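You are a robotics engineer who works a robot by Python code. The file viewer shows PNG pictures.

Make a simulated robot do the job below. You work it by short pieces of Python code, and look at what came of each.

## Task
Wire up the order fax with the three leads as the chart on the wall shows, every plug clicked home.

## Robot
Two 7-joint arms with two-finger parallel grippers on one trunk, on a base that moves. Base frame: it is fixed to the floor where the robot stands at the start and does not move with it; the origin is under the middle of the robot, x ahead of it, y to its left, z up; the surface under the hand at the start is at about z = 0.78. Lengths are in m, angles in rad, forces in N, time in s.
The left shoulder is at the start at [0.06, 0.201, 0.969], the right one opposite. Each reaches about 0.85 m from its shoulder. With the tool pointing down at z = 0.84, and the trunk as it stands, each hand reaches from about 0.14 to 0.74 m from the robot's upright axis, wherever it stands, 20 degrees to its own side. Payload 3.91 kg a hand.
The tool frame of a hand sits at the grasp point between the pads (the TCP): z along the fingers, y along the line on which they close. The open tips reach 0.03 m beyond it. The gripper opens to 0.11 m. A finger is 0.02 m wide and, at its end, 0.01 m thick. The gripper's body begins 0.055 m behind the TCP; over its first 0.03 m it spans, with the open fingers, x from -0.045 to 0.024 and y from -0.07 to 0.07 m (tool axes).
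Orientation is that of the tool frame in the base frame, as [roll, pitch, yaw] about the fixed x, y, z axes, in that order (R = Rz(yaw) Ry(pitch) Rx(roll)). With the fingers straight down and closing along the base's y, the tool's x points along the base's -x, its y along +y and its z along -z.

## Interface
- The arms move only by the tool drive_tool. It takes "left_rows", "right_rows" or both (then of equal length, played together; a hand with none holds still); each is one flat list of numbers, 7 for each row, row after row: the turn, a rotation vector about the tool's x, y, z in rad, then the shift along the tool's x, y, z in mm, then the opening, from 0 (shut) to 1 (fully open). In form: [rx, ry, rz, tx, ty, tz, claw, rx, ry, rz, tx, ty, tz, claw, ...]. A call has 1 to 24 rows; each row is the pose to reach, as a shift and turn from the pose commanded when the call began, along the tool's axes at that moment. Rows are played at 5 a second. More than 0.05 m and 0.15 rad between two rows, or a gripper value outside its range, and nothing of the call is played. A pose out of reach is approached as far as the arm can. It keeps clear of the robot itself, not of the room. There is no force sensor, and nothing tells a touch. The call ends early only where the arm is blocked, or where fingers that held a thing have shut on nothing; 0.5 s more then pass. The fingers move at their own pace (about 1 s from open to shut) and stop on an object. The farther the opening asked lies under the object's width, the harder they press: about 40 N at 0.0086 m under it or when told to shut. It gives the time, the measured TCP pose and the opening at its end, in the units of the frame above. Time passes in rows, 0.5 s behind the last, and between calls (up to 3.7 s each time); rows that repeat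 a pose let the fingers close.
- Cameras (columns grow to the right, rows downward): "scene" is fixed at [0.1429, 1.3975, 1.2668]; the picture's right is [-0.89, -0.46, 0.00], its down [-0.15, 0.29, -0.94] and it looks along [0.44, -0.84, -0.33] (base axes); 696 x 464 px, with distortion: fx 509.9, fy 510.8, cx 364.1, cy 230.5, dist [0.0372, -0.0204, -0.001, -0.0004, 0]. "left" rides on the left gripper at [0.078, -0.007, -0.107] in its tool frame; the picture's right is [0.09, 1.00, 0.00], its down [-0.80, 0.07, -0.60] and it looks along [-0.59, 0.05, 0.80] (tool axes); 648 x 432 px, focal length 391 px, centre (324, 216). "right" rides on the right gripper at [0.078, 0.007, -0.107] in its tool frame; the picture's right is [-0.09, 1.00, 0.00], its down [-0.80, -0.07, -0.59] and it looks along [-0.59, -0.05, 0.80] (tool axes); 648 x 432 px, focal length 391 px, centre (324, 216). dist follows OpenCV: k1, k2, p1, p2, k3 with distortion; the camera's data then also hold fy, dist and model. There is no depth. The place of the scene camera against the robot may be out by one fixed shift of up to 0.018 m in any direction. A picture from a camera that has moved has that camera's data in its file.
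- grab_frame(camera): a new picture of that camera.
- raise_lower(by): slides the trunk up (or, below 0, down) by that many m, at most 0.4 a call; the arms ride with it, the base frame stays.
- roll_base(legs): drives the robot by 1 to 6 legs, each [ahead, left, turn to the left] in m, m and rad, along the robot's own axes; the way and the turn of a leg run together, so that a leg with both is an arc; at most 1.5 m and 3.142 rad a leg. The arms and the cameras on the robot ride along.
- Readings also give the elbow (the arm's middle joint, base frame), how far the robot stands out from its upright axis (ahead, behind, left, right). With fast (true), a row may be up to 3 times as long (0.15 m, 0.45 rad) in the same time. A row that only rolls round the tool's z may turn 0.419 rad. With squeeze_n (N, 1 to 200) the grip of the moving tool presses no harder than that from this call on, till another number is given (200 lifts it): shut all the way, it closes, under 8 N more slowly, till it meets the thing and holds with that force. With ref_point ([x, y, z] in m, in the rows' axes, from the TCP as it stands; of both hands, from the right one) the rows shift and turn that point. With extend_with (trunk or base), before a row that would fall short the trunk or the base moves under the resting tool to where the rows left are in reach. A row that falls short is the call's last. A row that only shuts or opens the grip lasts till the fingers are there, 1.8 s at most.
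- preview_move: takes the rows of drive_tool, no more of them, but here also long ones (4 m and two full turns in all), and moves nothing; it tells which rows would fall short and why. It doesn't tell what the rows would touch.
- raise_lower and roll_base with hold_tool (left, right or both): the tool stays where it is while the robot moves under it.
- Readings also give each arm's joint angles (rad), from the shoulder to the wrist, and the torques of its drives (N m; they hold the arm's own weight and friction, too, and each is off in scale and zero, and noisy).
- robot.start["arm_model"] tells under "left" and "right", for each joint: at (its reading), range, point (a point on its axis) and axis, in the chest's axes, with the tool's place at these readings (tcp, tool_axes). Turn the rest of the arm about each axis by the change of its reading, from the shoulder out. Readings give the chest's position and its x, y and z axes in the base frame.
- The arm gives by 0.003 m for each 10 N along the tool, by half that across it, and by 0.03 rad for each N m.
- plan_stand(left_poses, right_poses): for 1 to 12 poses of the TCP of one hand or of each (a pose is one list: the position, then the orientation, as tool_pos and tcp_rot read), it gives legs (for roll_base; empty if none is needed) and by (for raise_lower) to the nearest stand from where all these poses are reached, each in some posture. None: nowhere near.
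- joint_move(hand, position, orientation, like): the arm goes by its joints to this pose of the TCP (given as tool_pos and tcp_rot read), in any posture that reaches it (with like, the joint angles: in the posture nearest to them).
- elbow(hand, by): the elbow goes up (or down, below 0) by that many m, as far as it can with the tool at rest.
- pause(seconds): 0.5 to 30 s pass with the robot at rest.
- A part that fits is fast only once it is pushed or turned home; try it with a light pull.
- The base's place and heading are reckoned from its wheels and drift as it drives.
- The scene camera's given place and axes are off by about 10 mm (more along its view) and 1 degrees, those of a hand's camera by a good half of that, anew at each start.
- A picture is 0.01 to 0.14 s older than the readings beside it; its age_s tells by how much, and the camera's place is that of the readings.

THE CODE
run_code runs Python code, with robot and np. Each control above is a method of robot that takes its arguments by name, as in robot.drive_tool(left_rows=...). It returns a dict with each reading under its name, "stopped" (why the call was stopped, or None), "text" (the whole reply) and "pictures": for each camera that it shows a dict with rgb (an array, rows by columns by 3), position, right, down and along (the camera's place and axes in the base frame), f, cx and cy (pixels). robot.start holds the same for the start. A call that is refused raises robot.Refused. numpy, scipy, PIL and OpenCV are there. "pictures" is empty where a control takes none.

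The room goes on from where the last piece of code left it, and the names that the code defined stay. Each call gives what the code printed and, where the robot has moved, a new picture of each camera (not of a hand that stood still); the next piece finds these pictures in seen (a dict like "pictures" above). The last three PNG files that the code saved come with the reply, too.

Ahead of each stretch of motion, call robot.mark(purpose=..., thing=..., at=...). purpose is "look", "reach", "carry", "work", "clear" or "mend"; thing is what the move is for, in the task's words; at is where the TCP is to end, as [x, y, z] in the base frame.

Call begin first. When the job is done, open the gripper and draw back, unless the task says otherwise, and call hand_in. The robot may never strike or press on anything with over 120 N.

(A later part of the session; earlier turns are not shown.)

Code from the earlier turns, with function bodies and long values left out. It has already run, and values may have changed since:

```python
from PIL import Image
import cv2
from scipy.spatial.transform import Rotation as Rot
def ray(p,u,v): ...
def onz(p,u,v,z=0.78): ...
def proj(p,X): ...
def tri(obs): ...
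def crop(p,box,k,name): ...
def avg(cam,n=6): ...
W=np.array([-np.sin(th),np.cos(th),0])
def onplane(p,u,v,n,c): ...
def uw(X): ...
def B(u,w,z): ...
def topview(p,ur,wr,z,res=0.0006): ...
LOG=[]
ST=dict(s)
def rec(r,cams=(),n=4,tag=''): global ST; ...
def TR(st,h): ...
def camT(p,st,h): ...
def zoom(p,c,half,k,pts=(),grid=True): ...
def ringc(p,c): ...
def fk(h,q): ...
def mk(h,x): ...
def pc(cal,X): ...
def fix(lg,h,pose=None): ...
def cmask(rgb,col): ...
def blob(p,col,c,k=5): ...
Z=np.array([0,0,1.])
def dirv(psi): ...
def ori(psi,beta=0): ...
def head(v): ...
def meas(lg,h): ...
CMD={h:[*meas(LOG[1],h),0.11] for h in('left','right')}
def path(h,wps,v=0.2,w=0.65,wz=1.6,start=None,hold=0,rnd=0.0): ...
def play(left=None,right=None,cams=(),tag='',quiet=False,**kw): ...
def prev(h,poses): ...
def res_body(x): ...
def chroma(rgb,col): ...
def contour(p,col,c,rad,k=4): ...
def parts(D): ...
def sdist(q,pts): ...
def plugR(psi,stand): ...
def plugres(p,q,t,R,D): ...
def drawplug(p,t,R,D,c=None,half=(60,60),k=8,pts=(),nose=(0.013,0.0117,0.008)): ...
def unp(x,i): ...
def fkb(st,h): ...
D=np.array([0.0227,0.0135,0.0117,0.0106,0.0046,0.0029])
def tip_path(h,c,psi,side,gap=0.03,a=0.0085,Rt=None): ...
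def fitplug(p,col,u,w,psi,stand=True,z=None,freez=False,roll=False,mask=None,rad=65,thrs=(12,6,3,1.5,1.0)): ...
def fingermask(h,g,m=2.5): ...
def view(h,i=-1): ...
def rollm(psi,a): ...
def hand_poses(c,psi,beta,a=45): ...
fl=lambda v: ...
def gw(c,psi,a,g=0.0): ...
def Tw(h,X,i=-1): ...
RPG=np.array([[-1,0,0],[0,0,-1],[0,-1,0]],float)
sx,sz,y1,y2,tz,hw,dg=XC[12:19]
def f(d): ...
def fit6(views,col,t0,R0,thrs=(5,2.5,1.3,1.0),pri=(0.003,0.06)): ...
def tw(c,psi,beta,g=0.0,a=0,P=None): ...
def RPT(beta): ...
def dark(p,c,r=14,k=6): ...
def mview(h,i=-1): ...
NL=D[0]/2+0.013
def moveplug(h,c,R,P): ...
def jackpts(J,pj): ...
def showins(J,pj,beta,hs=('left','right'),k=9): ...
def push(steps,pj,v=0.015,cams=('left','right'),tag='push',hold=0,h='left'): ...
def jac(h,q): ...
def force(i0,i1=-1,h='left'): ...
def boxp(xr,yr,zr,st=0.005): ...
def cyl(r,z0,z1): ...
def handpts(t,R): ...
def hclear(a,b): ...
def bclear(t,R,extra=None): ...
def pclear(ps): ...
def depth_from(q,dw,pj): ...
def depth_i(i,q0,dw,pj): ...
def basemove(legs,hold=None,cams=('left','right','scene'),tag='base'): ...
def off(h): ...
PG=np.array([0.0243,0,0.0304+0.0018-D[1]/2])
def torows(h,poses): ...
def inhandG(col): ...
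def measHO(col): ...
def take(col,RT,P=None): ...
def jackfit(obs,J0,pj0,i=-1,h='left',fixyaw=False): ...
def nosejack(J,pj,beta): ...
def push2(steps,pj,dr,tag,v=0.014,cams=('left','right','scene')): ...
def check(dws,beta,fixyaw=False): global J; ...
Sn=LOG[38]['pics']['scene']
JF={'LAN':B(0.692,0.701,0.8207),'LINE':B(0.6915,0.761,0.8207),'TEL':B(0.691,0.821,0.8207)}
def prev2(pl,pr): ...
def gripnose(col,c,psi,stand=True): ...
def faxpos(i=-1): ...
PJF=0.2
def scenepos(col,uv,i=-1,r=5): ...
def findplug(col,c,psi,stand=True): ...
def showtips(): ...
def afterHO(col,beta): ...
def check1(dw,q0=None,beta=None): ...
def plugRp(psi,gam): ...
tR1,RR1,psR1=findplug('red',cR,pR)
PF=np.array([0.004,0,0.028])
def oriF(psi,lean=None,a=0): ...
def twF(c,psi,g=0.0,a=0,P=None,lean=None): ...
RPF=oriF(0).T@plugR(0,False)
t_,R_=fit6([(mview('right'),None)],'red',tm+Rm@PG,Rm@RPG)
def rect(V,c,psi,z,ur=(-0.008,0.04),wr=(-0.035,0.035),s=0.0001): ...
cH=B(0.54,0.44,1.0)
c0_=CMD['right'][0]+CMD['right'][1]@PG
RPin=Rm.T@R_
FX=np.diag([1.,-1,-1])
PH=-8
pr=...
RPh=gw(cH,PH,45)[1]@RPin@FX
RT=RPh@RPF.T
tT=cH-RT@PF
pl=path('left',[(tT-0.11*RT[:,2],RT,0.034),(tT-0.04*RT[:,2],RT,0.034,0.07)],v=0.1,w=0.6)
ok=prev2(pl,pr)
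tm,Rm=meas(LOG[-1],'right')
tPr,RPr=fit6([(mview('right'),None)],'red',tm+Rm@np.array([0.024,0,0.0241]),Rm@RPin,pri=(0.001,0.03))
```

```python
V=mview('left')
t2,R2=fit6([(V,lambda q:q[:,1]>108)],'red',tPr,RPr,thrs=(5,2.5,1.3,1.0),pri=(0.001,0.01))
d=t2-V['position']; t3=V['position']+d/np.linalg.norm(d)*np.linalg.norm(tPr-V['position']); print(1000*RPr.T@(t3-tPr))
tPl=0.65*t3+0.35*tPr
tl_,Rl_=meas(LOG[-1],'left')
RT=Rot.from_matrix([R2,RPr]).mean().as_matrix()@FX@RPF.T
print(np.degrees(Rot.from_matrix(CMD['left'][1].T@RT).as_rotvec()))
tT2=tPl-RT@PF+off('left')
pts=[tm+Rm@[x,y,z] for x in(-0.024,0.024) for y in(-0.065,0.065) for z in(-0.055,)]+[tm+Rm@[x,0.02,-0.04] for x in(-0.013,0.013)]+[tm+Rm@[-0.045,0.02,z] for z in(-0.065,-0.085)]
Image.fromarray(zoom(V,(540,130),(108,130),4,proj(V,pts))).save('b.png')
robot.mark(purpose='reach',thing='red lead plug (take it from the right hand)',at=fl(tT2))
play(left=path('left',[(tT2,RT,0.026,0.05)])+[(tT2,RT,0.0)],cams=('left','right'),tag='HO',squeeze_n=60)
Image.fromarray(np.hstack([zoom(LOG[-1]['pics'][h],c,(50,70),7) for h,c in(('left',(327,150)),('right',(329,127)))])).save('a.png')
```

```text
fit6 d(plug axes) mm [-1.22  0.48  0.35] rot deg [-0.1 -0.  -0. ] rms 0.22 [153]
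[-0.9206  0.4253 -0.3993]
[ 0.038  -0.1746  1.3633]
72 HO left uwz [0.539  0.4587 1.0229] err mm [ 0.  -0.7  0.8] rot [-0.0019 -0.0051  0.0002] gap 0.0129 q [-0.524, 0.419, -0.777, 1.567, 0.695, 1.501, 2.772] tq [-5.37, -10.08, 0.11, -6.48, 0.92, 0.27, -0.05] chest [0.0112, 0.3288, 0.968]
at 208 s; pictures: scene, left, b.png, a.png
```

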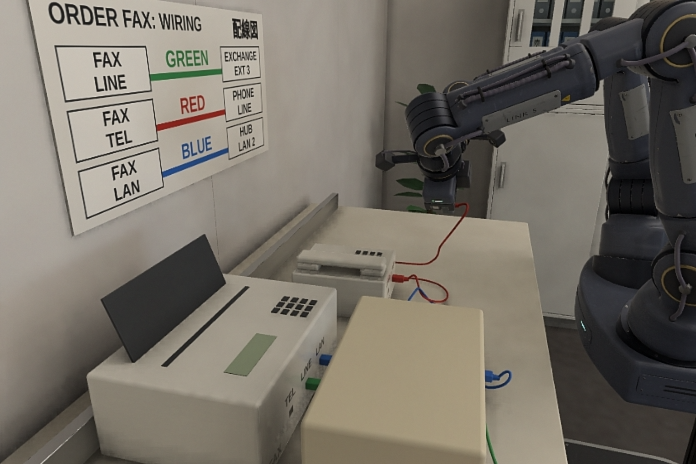

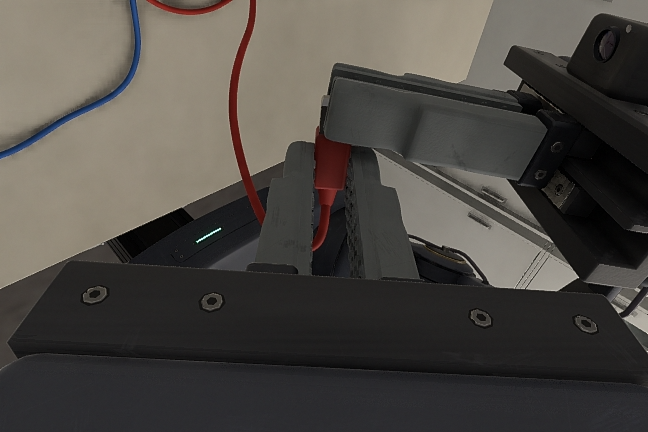

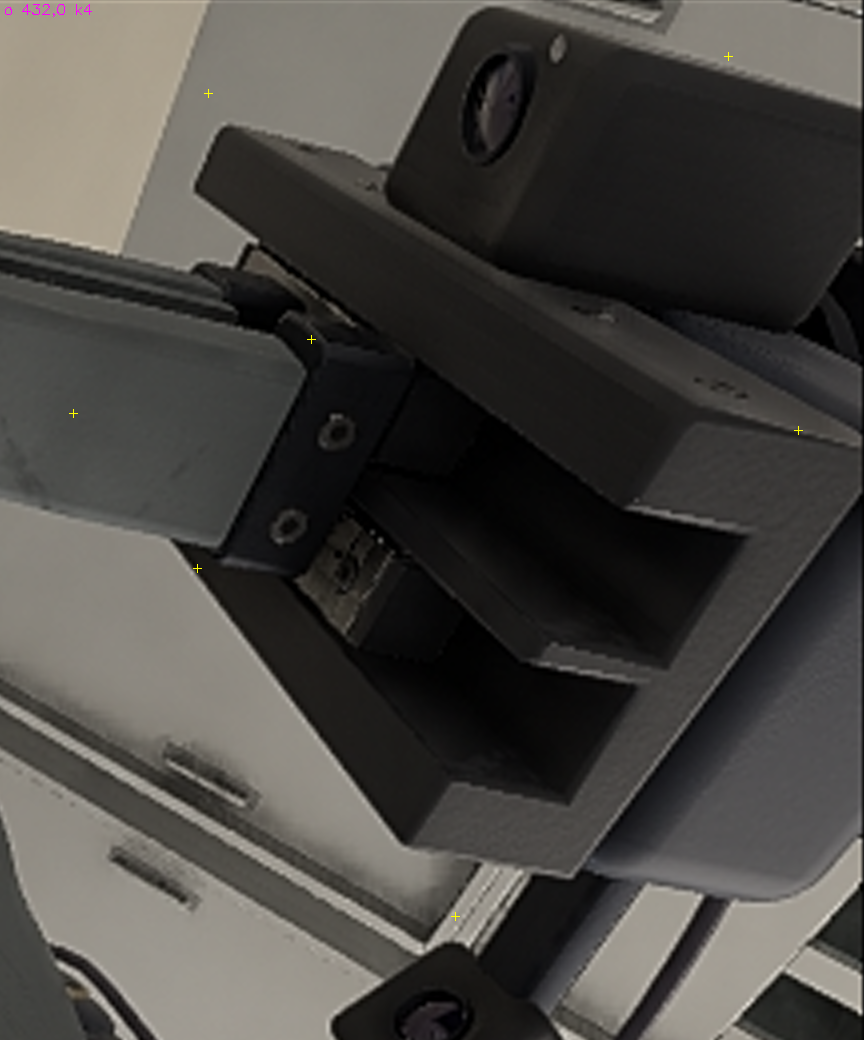

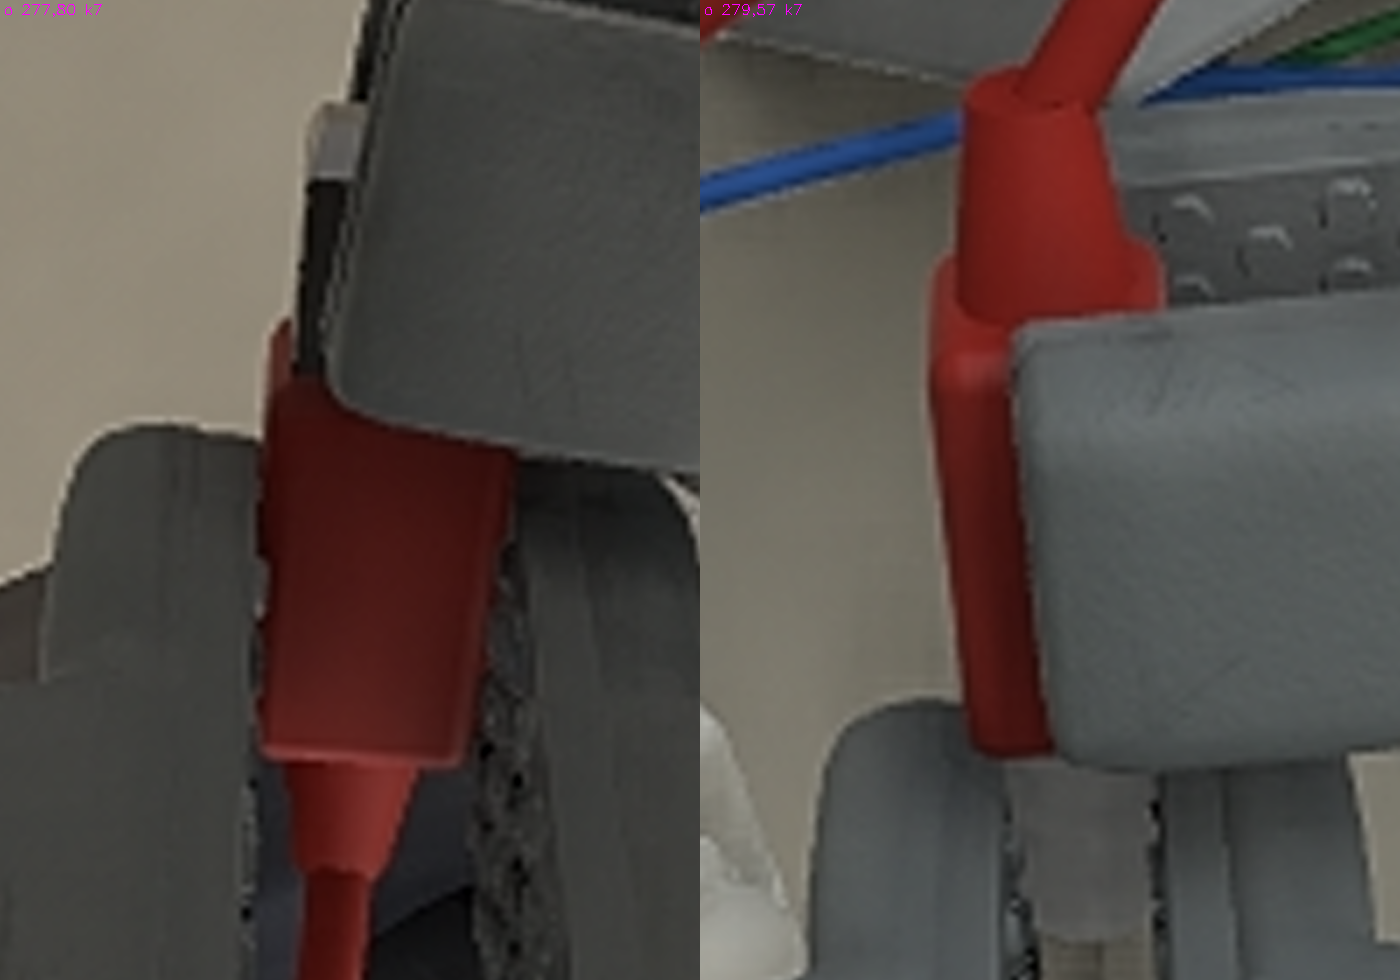

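```python
assert 0.011<ST['left_finger_gap']<0.0145
q,RG_,_=CMD['right']; q2=q-0.014*RG_[:,0]-0.03*RG_[:,2]
pr=[(q,RG_,0.028)]*3+path('right',[(q2,RG_,0.028,0.08)],start=(q,RG_,0.028))
assert prev2([tuple(CMD['left'])],pr)
robot.mark(purpose='clear',thing='red lead plug (right hand lets go)',at=fl(q2))
play(right=pr,cams=('left','right','scene'),tag='afterHO')
VR=mview('right'); VL=mview('left'); tm,Rm=meas(LOG[-1],'left')
tP,RPm=fit6([(VL,fingermask('left',0.013))],'red',tm+Rm@PF,Rm@RPF,pri=(0.0007,0.02)); PIN=Rm.T@(tP-tm); print(PIN,np.degrees(Rot.from_matrix(RPF.T@Rm.T@RPm).as_rotvec()))
Image.fromarray(np.hstack([drawplug(VL,tP,RPm,D,half=(50,70),k=8),drawplug(VR,tP,RPm,D,half=(50,70),k=8,pts=proj(VR,[tm+Rm@[a*hw,b*(ST['left_finger_gap']/2+dg),tz] for b in(-1,1) for a in (1,-1)]))])).save('a.png')
```

```text
n 8 hands 0.004 L {} R {}
every row is in reach
73 afterHO right uwz [0.5738 0.3969 1.0397] err mm [1.3 1.  0.6] rot [-0.0017 -0.001   0.0001] gap 0.0276 q [-0.956, 0.654, -0.745, 1.47, 0.932, 1.082, 0.052] tq [-3.86, -13.25, 0.2, -8.61, 0.56, 0.14, 0.02] chest [0.0112, 0.3288, 0.968]
fit6 d(plug axes) mm [ 0.19 -0.   -0.42] rot deg [ 0.  -0.8  0.3] rms 0.32 [95]
[0.0042 0.     0.0284] [ 0.0453 -0.7744  0.3258]
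at 211 s; pictures: scene, right, a.png
```

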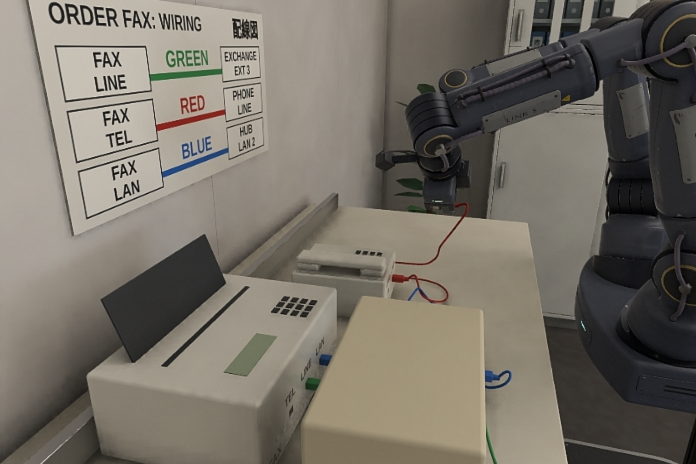

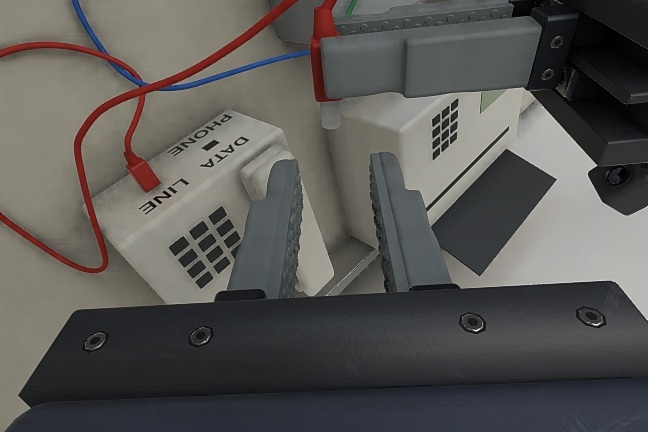

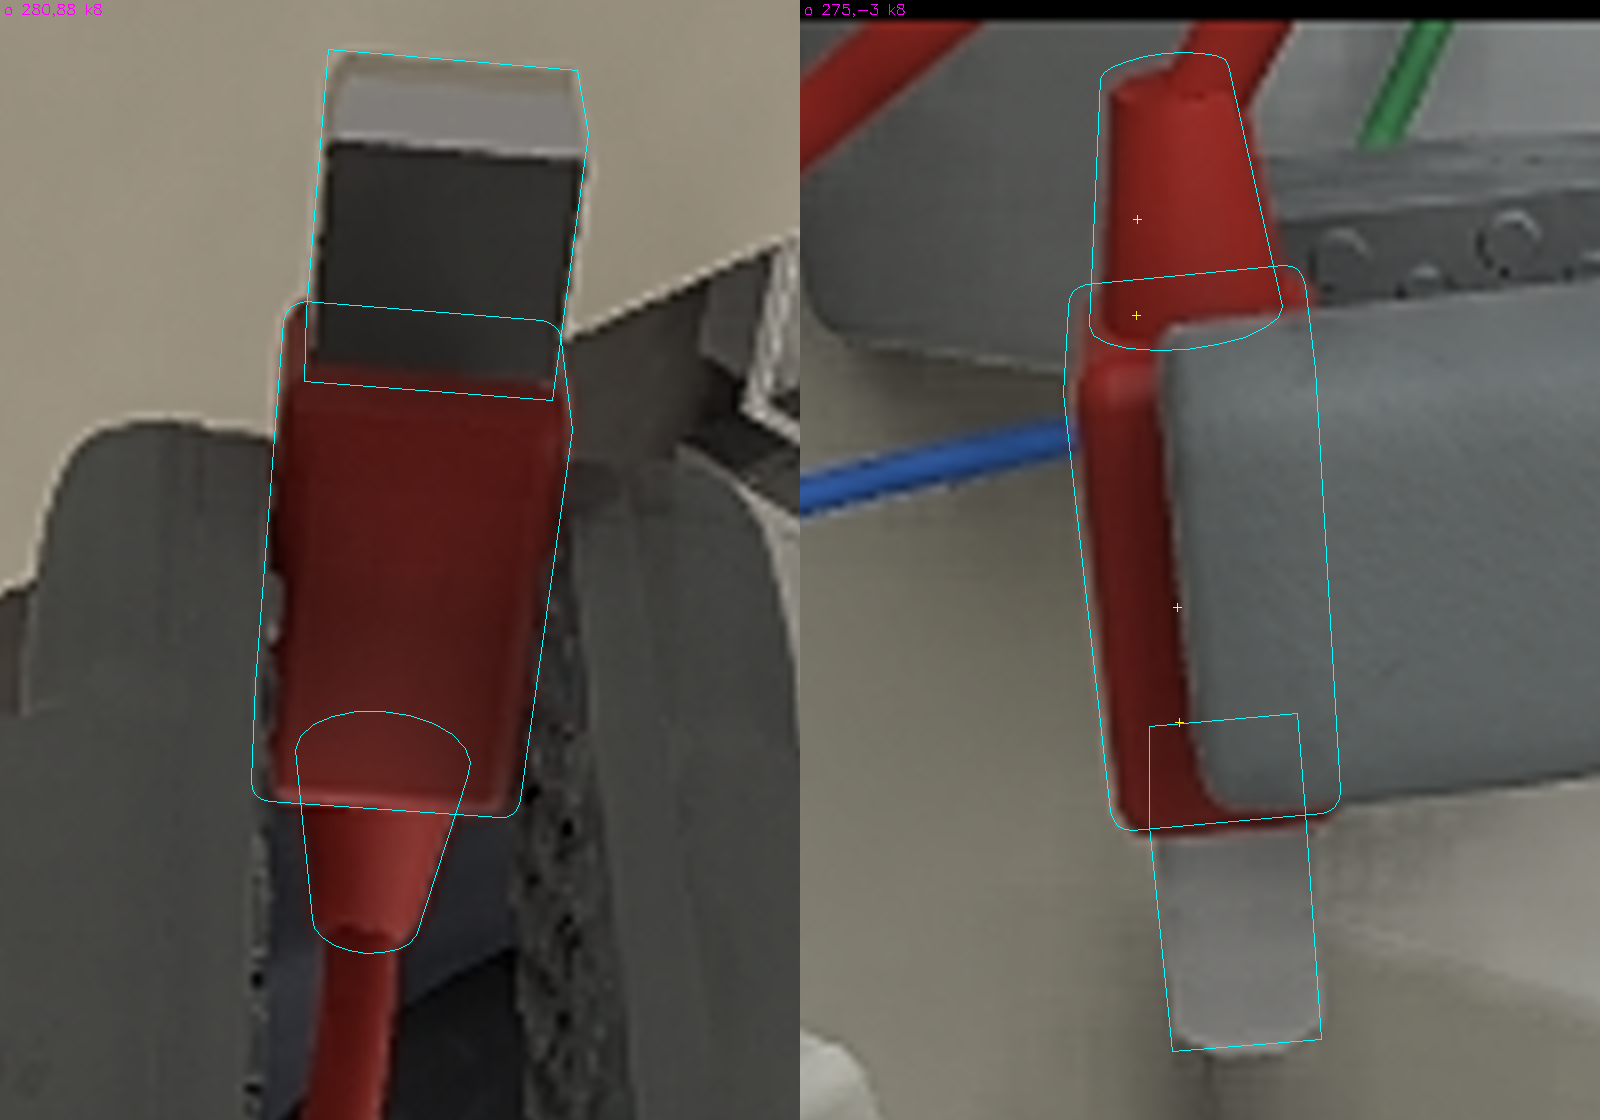

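```python
print(type(Sn), {k:(v if k!='rgb' else 0) for k,v in Sn.items()} if isinstance(Sn,dict) else Sn)
V70=mview('left',70)
def lines(p,c,half,k,segs,col=(0,255,255)):
    im=zoom(p,c,half,k); o=np.array([int(c[0]-half[0]),int(c[1]-half[1])])
    for s_ in segs: cv2.polylines(im,[np.round((proj(p,np.array(s_))-o)*k).astype(np.int32)],False,col,1)
    return im
ex=[[B(0.606,0.814,0.78),B(0.606,0.814,1.0)],[B(0.606,0.814,0.78),B(0.5,0.812,0.78)],[B(0.6925,0.7,0.78),B(0.6925,0.913,0.78),B(0.6925,0.913,0.9)]]
jp=jackpts(JF['TEL'],PJF); ex.append([jp[0],jp[1],jp[3],jp[2],jp[0]])
Image.fromarray(lines(V70,(90,200),(90,70),7,ex)).save('a.png')
V71=mview('left',71); tr,Rr_=meas(LOG[71],'right')
sg_=[[tr+Rr_@[-0.045,y,z] for z in(-0.06,-0.085,-0.11,-0.13)] for y in(-0.015,0.015)]+[[tr+Rr_@[x,0.015,z] for x in(-0.045,-0.024)] for z in(-0.06,-0.085,-0.11)]
Image.fromarray(lines(V71,(560,70),(88,70),6,sg_)).save('b.png')
S68=LOG[68]['pics']['scene']; tl_,Rl_=meas(LOG[68],'left')
sg_=[[tl_+Rl_@[x,0,z] for z in(-0.055,-0.085,-0.11,-0.15,-0.2)] for x in(-0.045,0,0.045)]+[[tl_+Rl_@[x,0,z] for x in(-0.045,0.045)] for z in(-0.055,-0.11,-0.152)]
im=lines(S68,(560,370),(100,94),5,sg_); Image.fromarray((255*(im/255.)**0.6).astype(np.uint8)).save('c.png')
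```

```text
<class 'dict'> {'position': array([0.1428, 1.3975, 1.2668]), 'right': array([-0.8855, -0.4646,  0.    ]), 'down': array([-0.1542,  0.2939, -0.9433]), 'along': array([ 0.4383, -0.8353, -0.3319]), 'f': 509.9, 'cx': 364.1, 'cy': 230.5, 'fy': 510.8, 'dist': array([ 0.0372, -0.0204, -0.001 , -0.0004,  0.    ]), 'model': 'radial', 'age_s': 0.109, 'rgb': 0}
at 211 s; pictures: a.png, b.png, c.png
```

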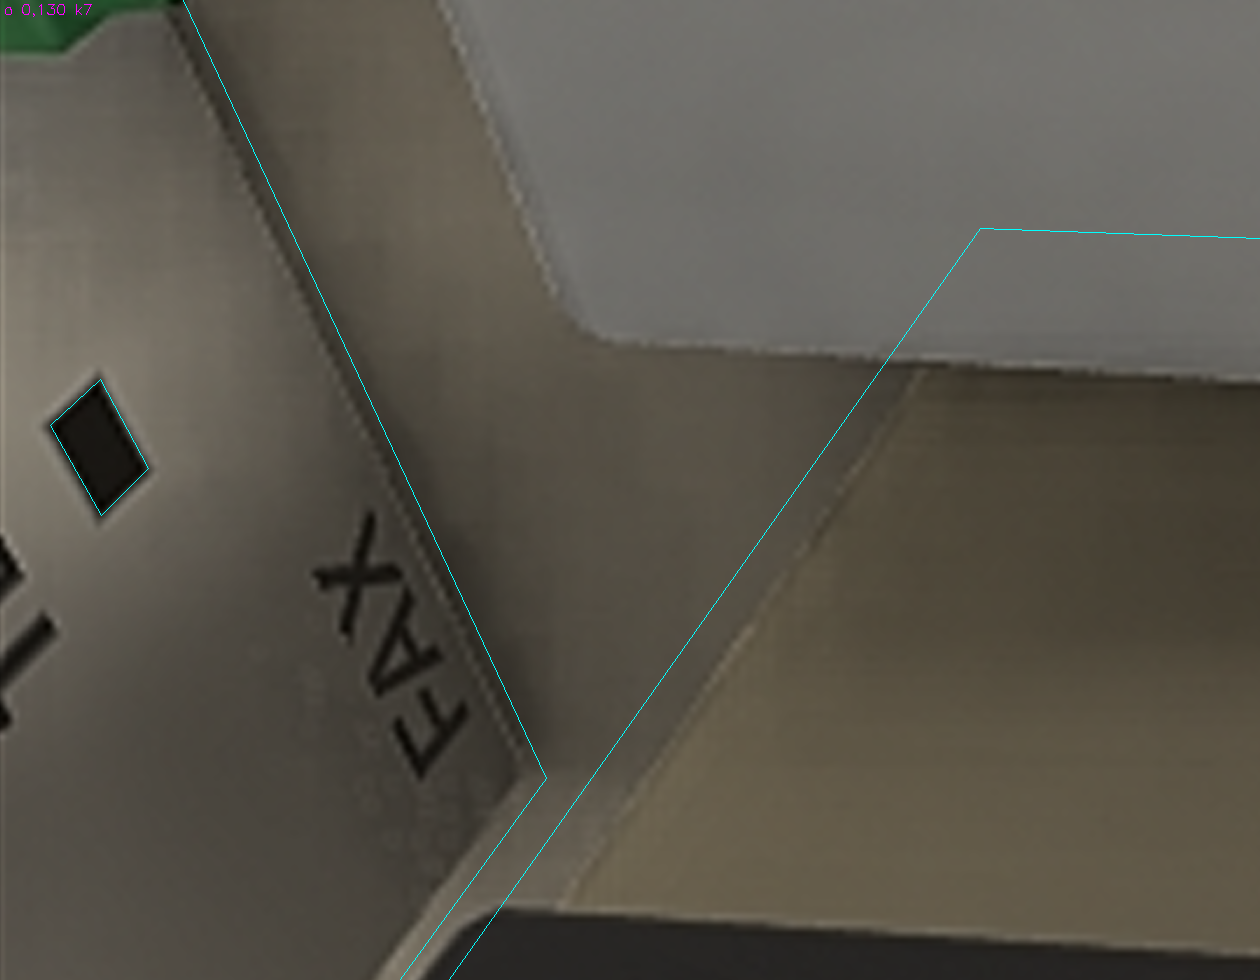

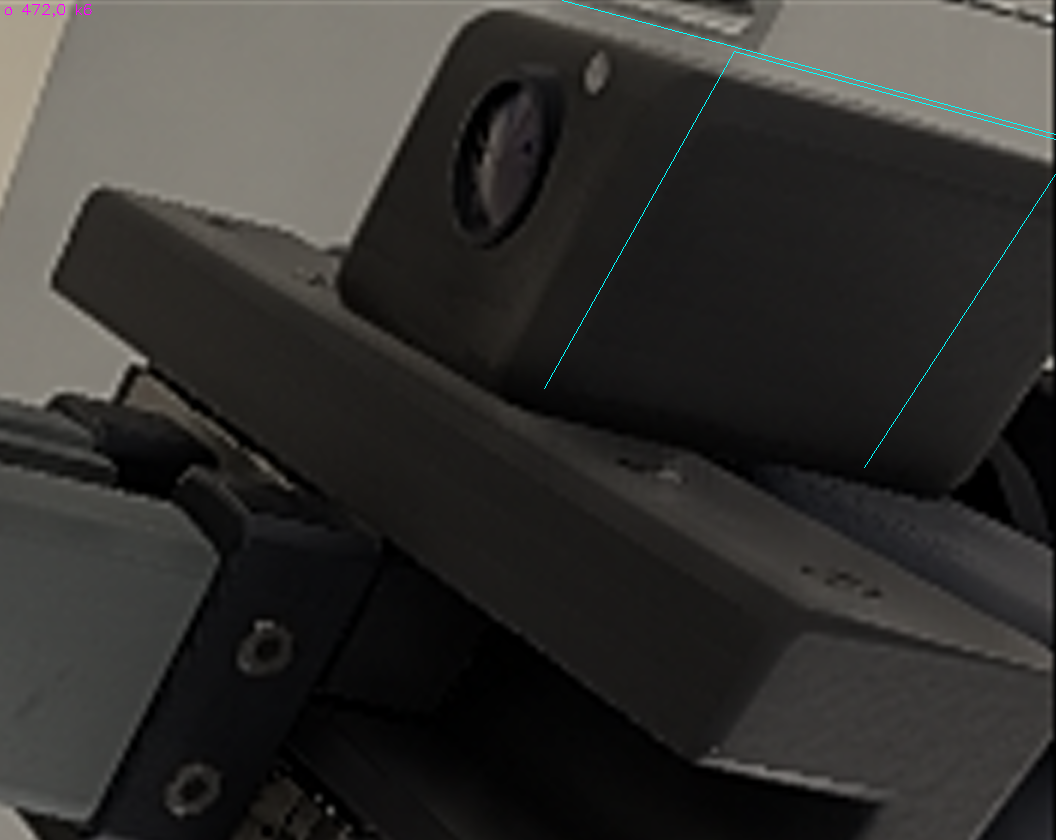

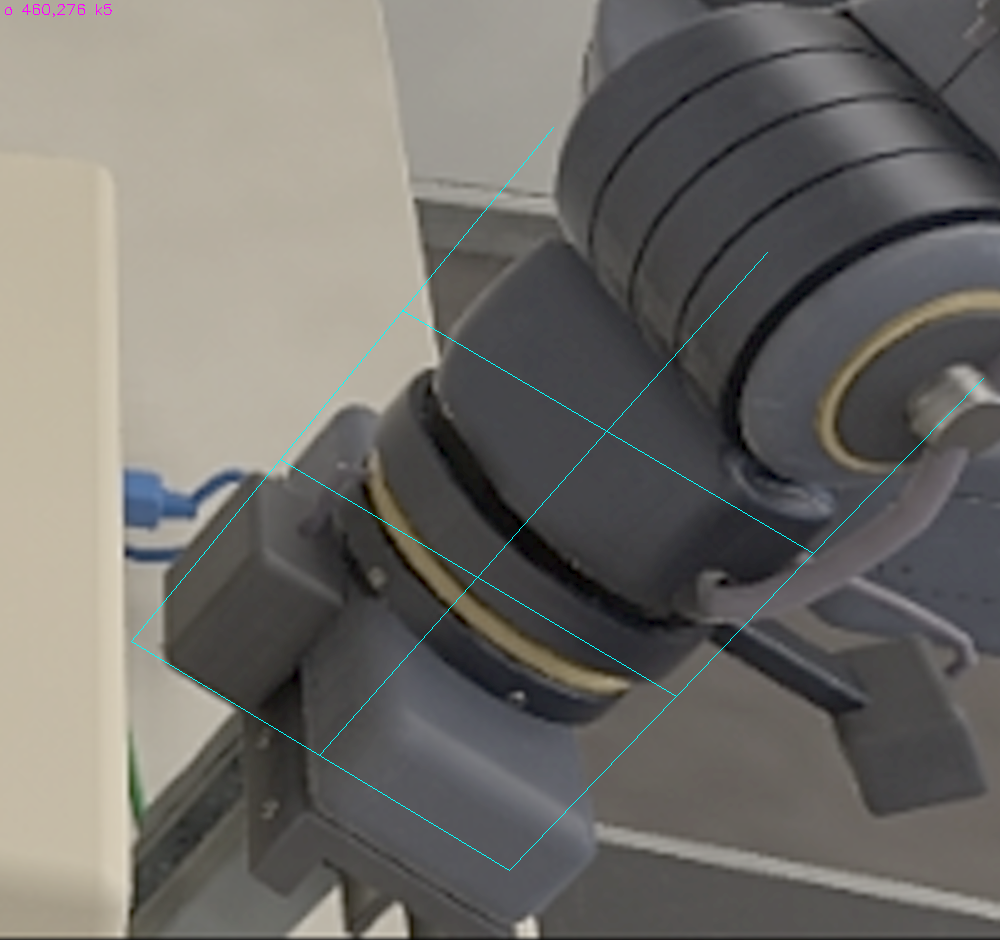

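```python
PIN=np.array([0.0042,0,0.0285]); J=JF['TEL'].copy(); pj=PJF
cT=J+dirv(pj)*(-0.004-NL)
wps=[twF(B(0.57,0.54,0.995),-1,a=-28,P=PIN),twF(B(0.668,0.69,0.95),0,a=-3,P=PIN),twF(B(0.672,0.79,0.928),pj,P=PIN)+(0.12,),twF(cT+0.092*Z,pj,P=PIN)+(0.07,)]
pl=path('left',wps,v=0.16)
print([(bclear(*q_[:2])['exch'],bclear(*q_[:2])['fax']) for q_ in pl])
assert prev2(pl+path('left',[twF(cT,pj,P=PIN),twF(cT+0.024*dirv(pj),pj,P=PIN)],start=pl[-1]),[tuple(CMD['right'])])
robot.mark(purpose='carry',thing='red plug to fax TEL',at=fl(twF(cT,pj,P=PIN)[0]))
r=play(left=pl,cams=('left','right','scene'),tag='tel0')
Image.fromarray(zoom(mview('right'),(324,150),(324,150),2)).save('a.png')
```

```text
[(0.221, 0.179), (0.218, 0.173), (0.196, 0.17), (0.177, 0.164), (0.159, 0.145), (0.14, 0.128), (0.119, 0.114), (0.098, 0.1), (0.08, 0.087), (0.066, 0.078), (0.049, 0.073), (0.039, 0.069), (0.037, 0.064), (0.024, 0.059), (0.018, 0.054), (0.012, 0.05), (0.008, 0.047), (0.007, 0.046)]
n 23 hands 0.038 L {'hub': 0.046, 'exch': 0.005, 'fax': -0.004, 'tray': 0.043} R {}
every row is in reach
74 tel0 left uwz [0.6599 0.8227 0.9403] err mm [ 0.2 -0.6 -0.8] rot [-0.004   0.0004  0.0026] gap 0.0127 q [0.169, 0.89, -0.89, 0.653, 0.41, 1.534, 2.463] tq [-7.6, -20.63, -1.19, -7.05, 0.11, -0.02, 0.02] chest [0.0115, 0.3294, 0.9683]
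at 215 s; pictures: scene, left, a.png
```

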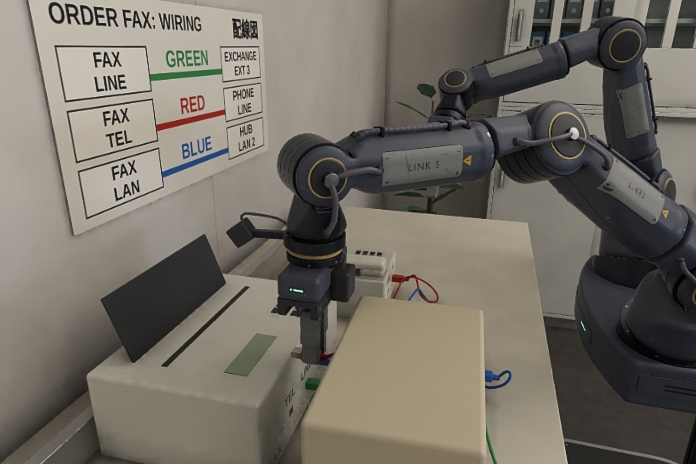

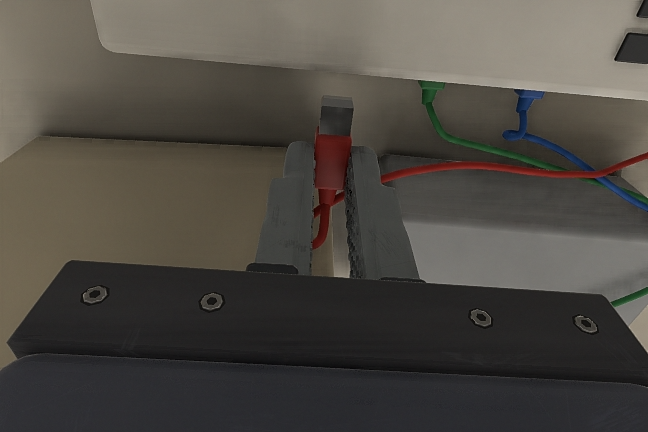

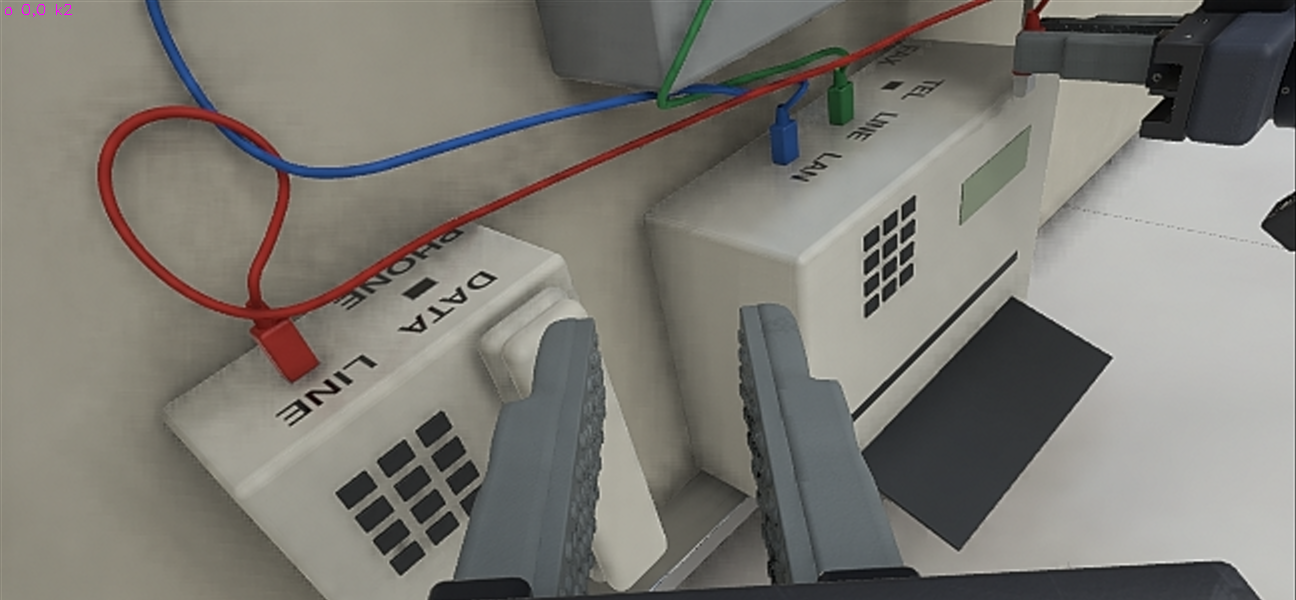

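```python
print({k:v for k,v in ST.items() if 'elbow' in k}); 
ek=[k for k in ST if 'elbow' in k and 'left' in k][0]
for i in(44,46,54,56,74): print(i,uw(np.array(LOG[i]['st'][ek])),uw(LOG[i]['cmd']['left'][0]-0.205*LOG[i]['cmd']['left'][1][:,2]))
VL=mview('left'); VR=mview('right'); tm,Rm=meas(LOG[-1],'left'); tP=tm+Rm@PIN; RP=Rm@RPF
ims=[drawplug(VL,JF[k]+dirv(pj)*(0.0122-NL),plugR(pj,False),D,half=(25,30),k=10) for k in('LINE','LAN')]+[drawplug(VL,tP,RP,D,half=(50,60),k=5)]
Image.fromarray(np.hstack(ims)).save('a.png')
im=drawplug(VR,tP,RP,D,c=(490,45),half=(70,45),k=10,pts=proj(VR,jackpts(J,pj))); Image.fromarray(im).save('b.png')
print(dark(VR,proj(VR,J)[0],7),proj(VR,J)[0])
Sx=LOG[-1]['pics']['scene']; wr=tm-0.205*Rm[:,2]; el=np.array(ST[ek]); 
ax=(el-wr)/np.linalg.norm(el-wr); vd=wr-Sx['position']; nn=np.cross(ax,vd); nn/=np.linalg.norm(nn)
im=lines(Sx,(420,200),(170,110),4,[[wr+a*nn,el+a*nn] for a in(-0.035,0,0.035)]); Image.fromarray((255*(im/255.)**0.7).astype(np.uint8)).save('c.png')
```

```text
{'left_elbow': [0.2533, 0.7049, 1.1513], 'right_elbow': [0.2093, 0.2339, 1.28]}
44 [0.3889 0.5848 1.1983] [0.6237 0.7419 1.0568]
46 [0.4068 0.5989 1.17  ] [0.6496 0.7641 1.0478]
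54 [0.3735 0.5643 1.217 ] [0.6229 0.6679 1.0562]
56 [0.3942 0.5837 1.1918] [0.6489 0.7054 1.0488]
74 [0.4109 0.6263 1.1513] [0.6554 0.8233 1.1461]
[445.992   42.4871] [445.4573  43.7377]
at 215 s; pictures: a.png, b.png, c.png
```

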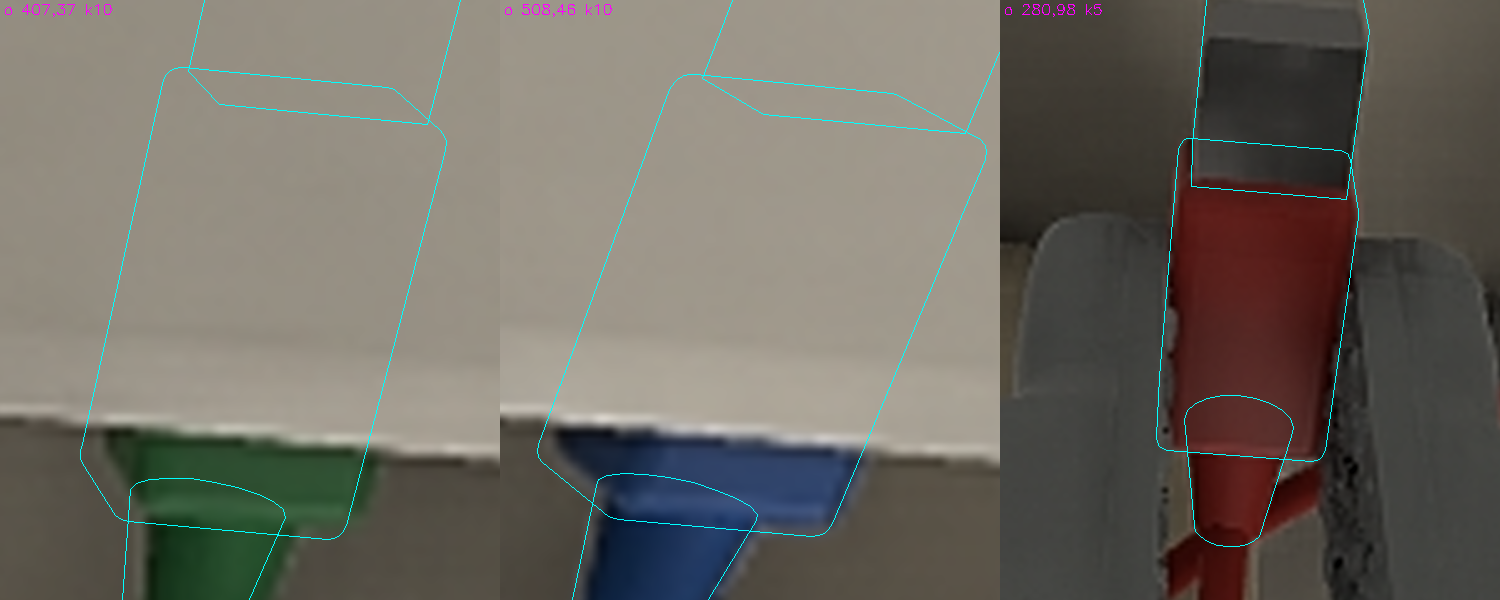

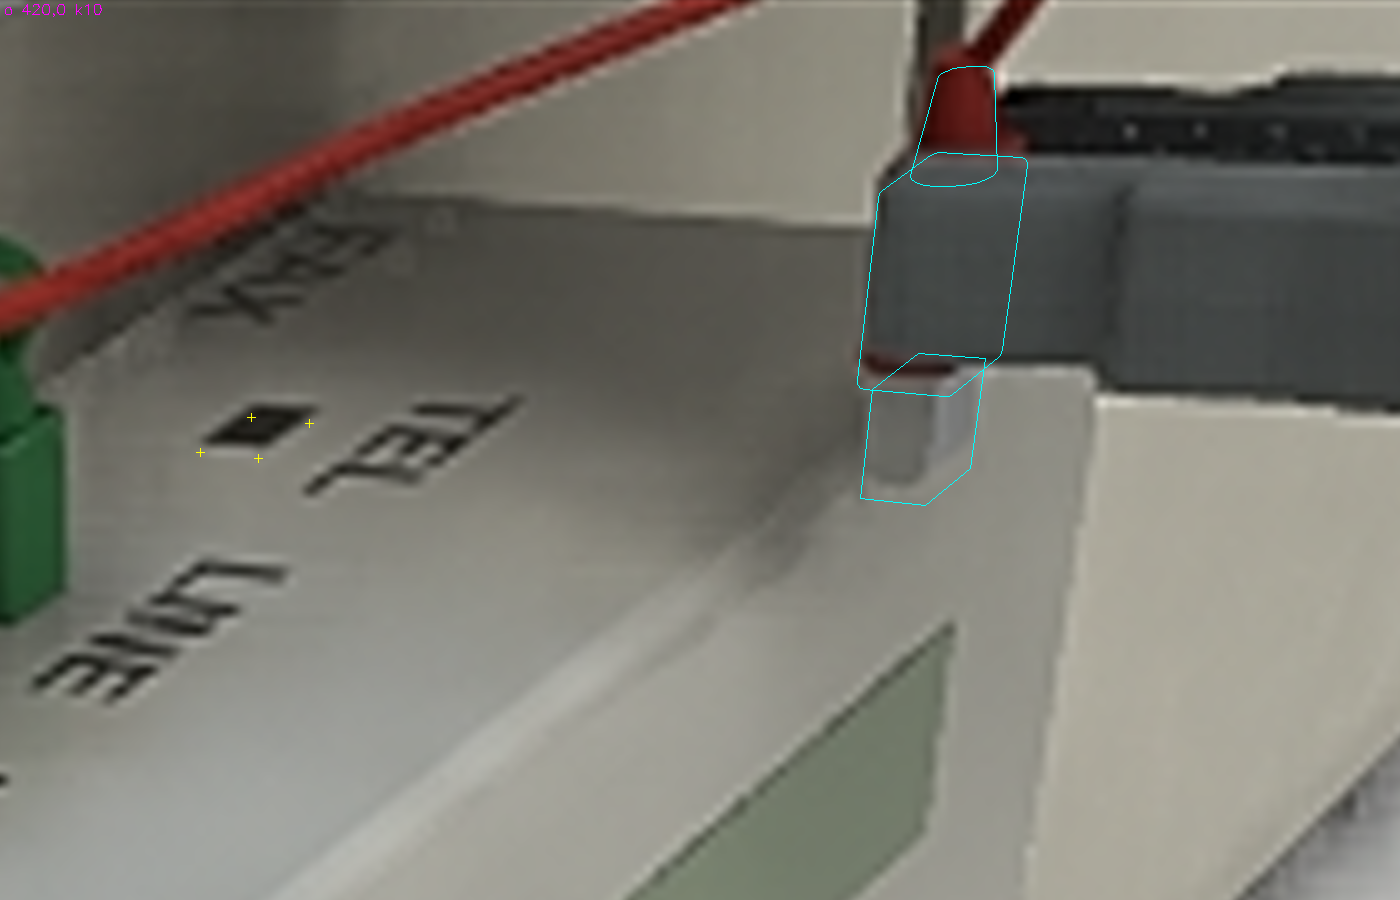

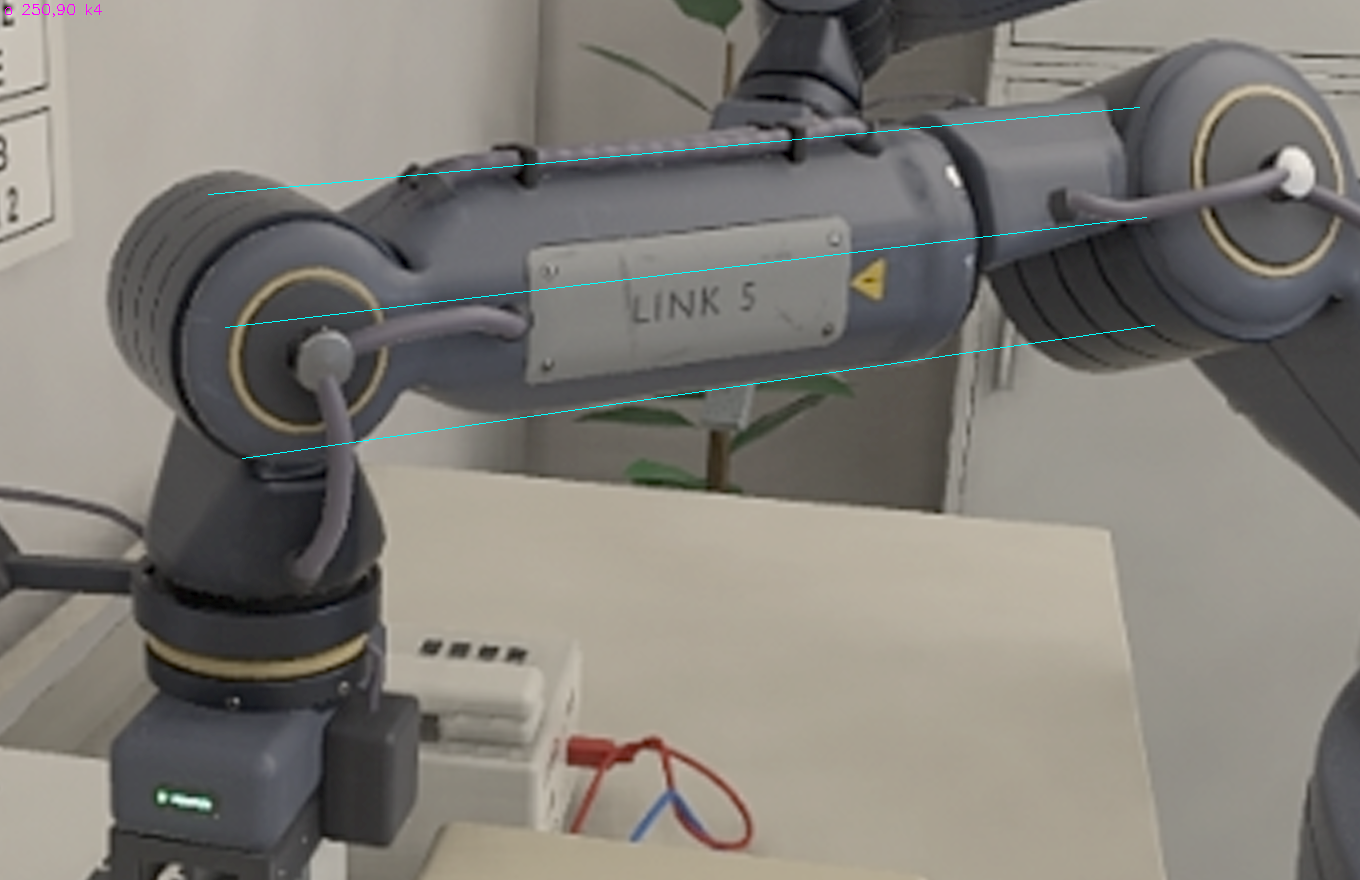

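```python
cT=J+dirv(pj)*(-0.003-NL)
pl=path('left',[twF(cT,pj,P=PIN)],v=0.06)
assert prev2(pl,[tuple(CMD['right'])])
r=play(left=pl,cams=('left','right','scene'),tag='tel1'); i0=len(LOG)-1
def telview(i=-1):
    VR=dict(mview('right',i)); tm,Rm=meas(LOG[i],'left'); tP=tm+Rm@PIN; RP=Rm@RPF
    print('nose-jack',np.round(1000*plugR(pj,False).T@(tP+RP[:,0]*NL-J),1))
    Sx=LOG[i]['pics']['scene']
    a=np.hstack([zoom(VR,(448,32),(22,22),16),zoom(LOG[74]['pics']['right'],(448,32),(22,22),16)])
    b=np.hstack([zoom(Sx,(298,408),(22,16),16),zoom(LOG[74]['pics']['scene'],(298,408),(22,16),16)])
    im=np.vstack([a,b]); Image.fromarray(np.clip(300*(im/255.)**0.7,0,255).astype(np.uint8)).save('a.png')
telview()
```

```text
n 10 hands 0.35 L {'hub': 0.047, 'exch': 0.006, 'fax': 0.009} R {}
every row is in reach
75 tel1 left uwz [0.6609 0.8221 0.8475] err mm [ 0.2 -1.2 -1.6] rot [-0.0058  0.0007  0.0027] gap 0.0127 q [0.18, 0.97, -0.855, 0.817, 0.433, 1.309, 2.424] tq [-7.62, -21.19, -1.42, -6.48, 0.14, -0.14, -0.05] chest [0.0115, 0.3294, 0.9683]
nose-jack [-2.7 -1.4 -1.6]
at 217 s; pictures: scene, left, a.png
```

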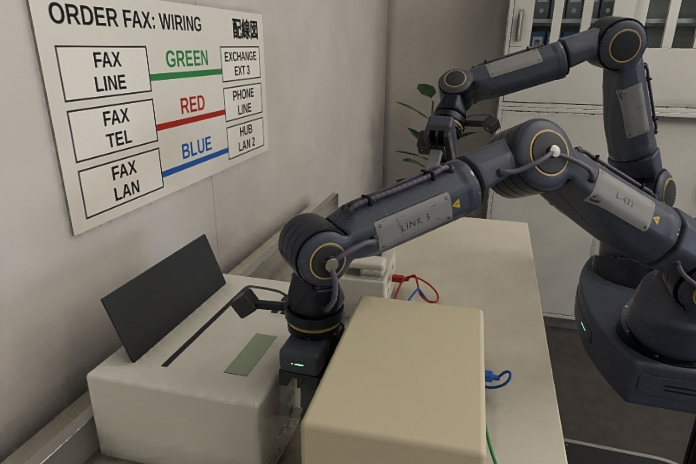

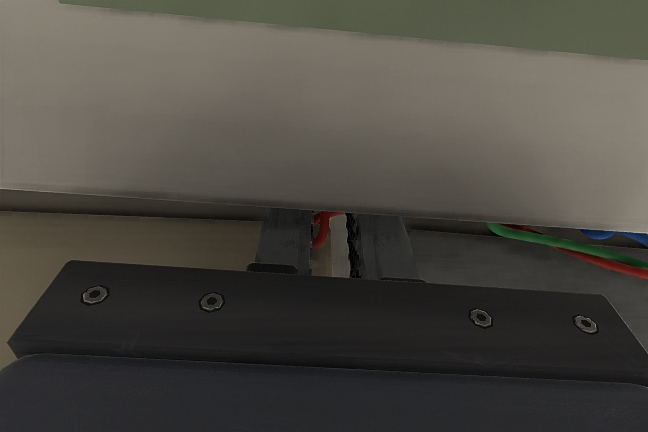

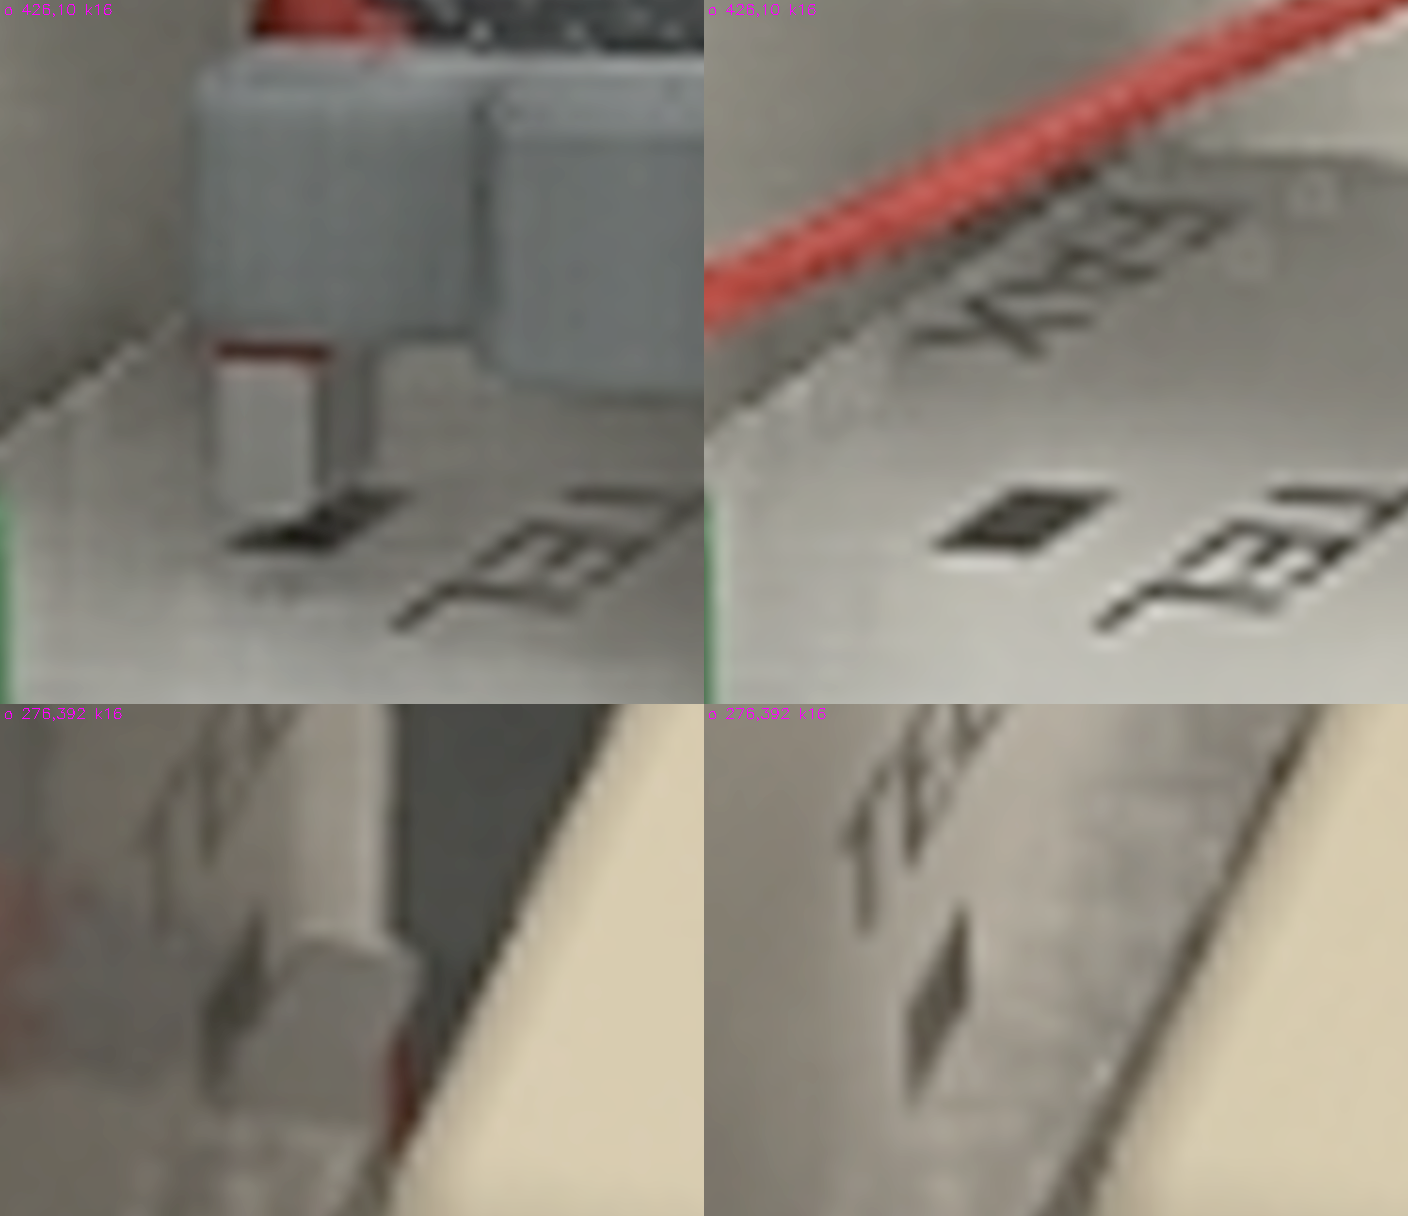

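```python
def local(p,qj):
    p=dict(p); d_=qj-proj(p,J)[0]; p['cx']+=d_[0]; p['cy']+=d_[1]; return p
qR=dark(mview('right',74),(446,42.5),7); qS=faxpos(74); print(qR,qS)
VRl=local(mview('right',74),qR); VSl=local(LOG[74]['pics']['scene'],qS)
def avgf(c,n=12): return np.mean([robot.grab_frame(camera=c)['pictures'][c]['rgb'].astype(np.float32) for _ in range(n)],0)
IR=avgf('right'); IS=avgf('scene')
def nosewire(e):
    RP=plugR(pj,False); tip=J+RP@(np.array(e)*1e-3); sg=[]
    for a in(-1,1):
        for b in(-1,1): sg.append([tip+RP@[x,a*0.00585,b*0.004] for x in(0,-0.013)])
    for x in(0,-0.013): sg.append([tip+RP@[x,a*0.00585,b*0.004] for a,b in((1,1),(1,-1),(-1,-1),(-1,1),(1,1))])
    return sg
def show2(es,IR,IS,k=28):
    rows_=[]
    for e in es:
        o=[]
        for V_,I_,c in((VRl,IR,(446,38)),(VSl,IS,(296,412))):
            sub=I_[c[1]-10:c[1]+10,c[0]-8:c[0]+6]; lo,hi=np.percentile(sub,1),np.percentile(sub,99)
            V_=dict(V_); V_['rgb']=np.clip((I_-lo)/(hi-lo)*235+10,0,255).astype(np.uint8)
            o.append(lines(V_,c,(11,10),k,nosewire(e) if e is not None else [],(255,255,0)))
        rows_.append(np.vstack(o))
    Image.fromarray(np.hstack(rows_)).save('a.png')
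show2([None,(-2.7,-1.4,-1.6),(-2.7,0.2,-1.6)],IR,IS)
for V_ in(VRl,VSl): print([np.round(proj(V_,J+1e-3*a)[0]-proj(V_,J)[0],2) for a in plugR(pj,False).T])
```

```text
[445.9788  42.4821] [290.6181 410.7582]
[array([-0.01,  0.74]), array([ 0.4 , -0.28]), array([0.65, 0.07])]
[array([-0.73, -0.13]), array([-0.3 ,  0.52]), array([-0.04, -0.64])]
at 217 s; pictures: a.png
```

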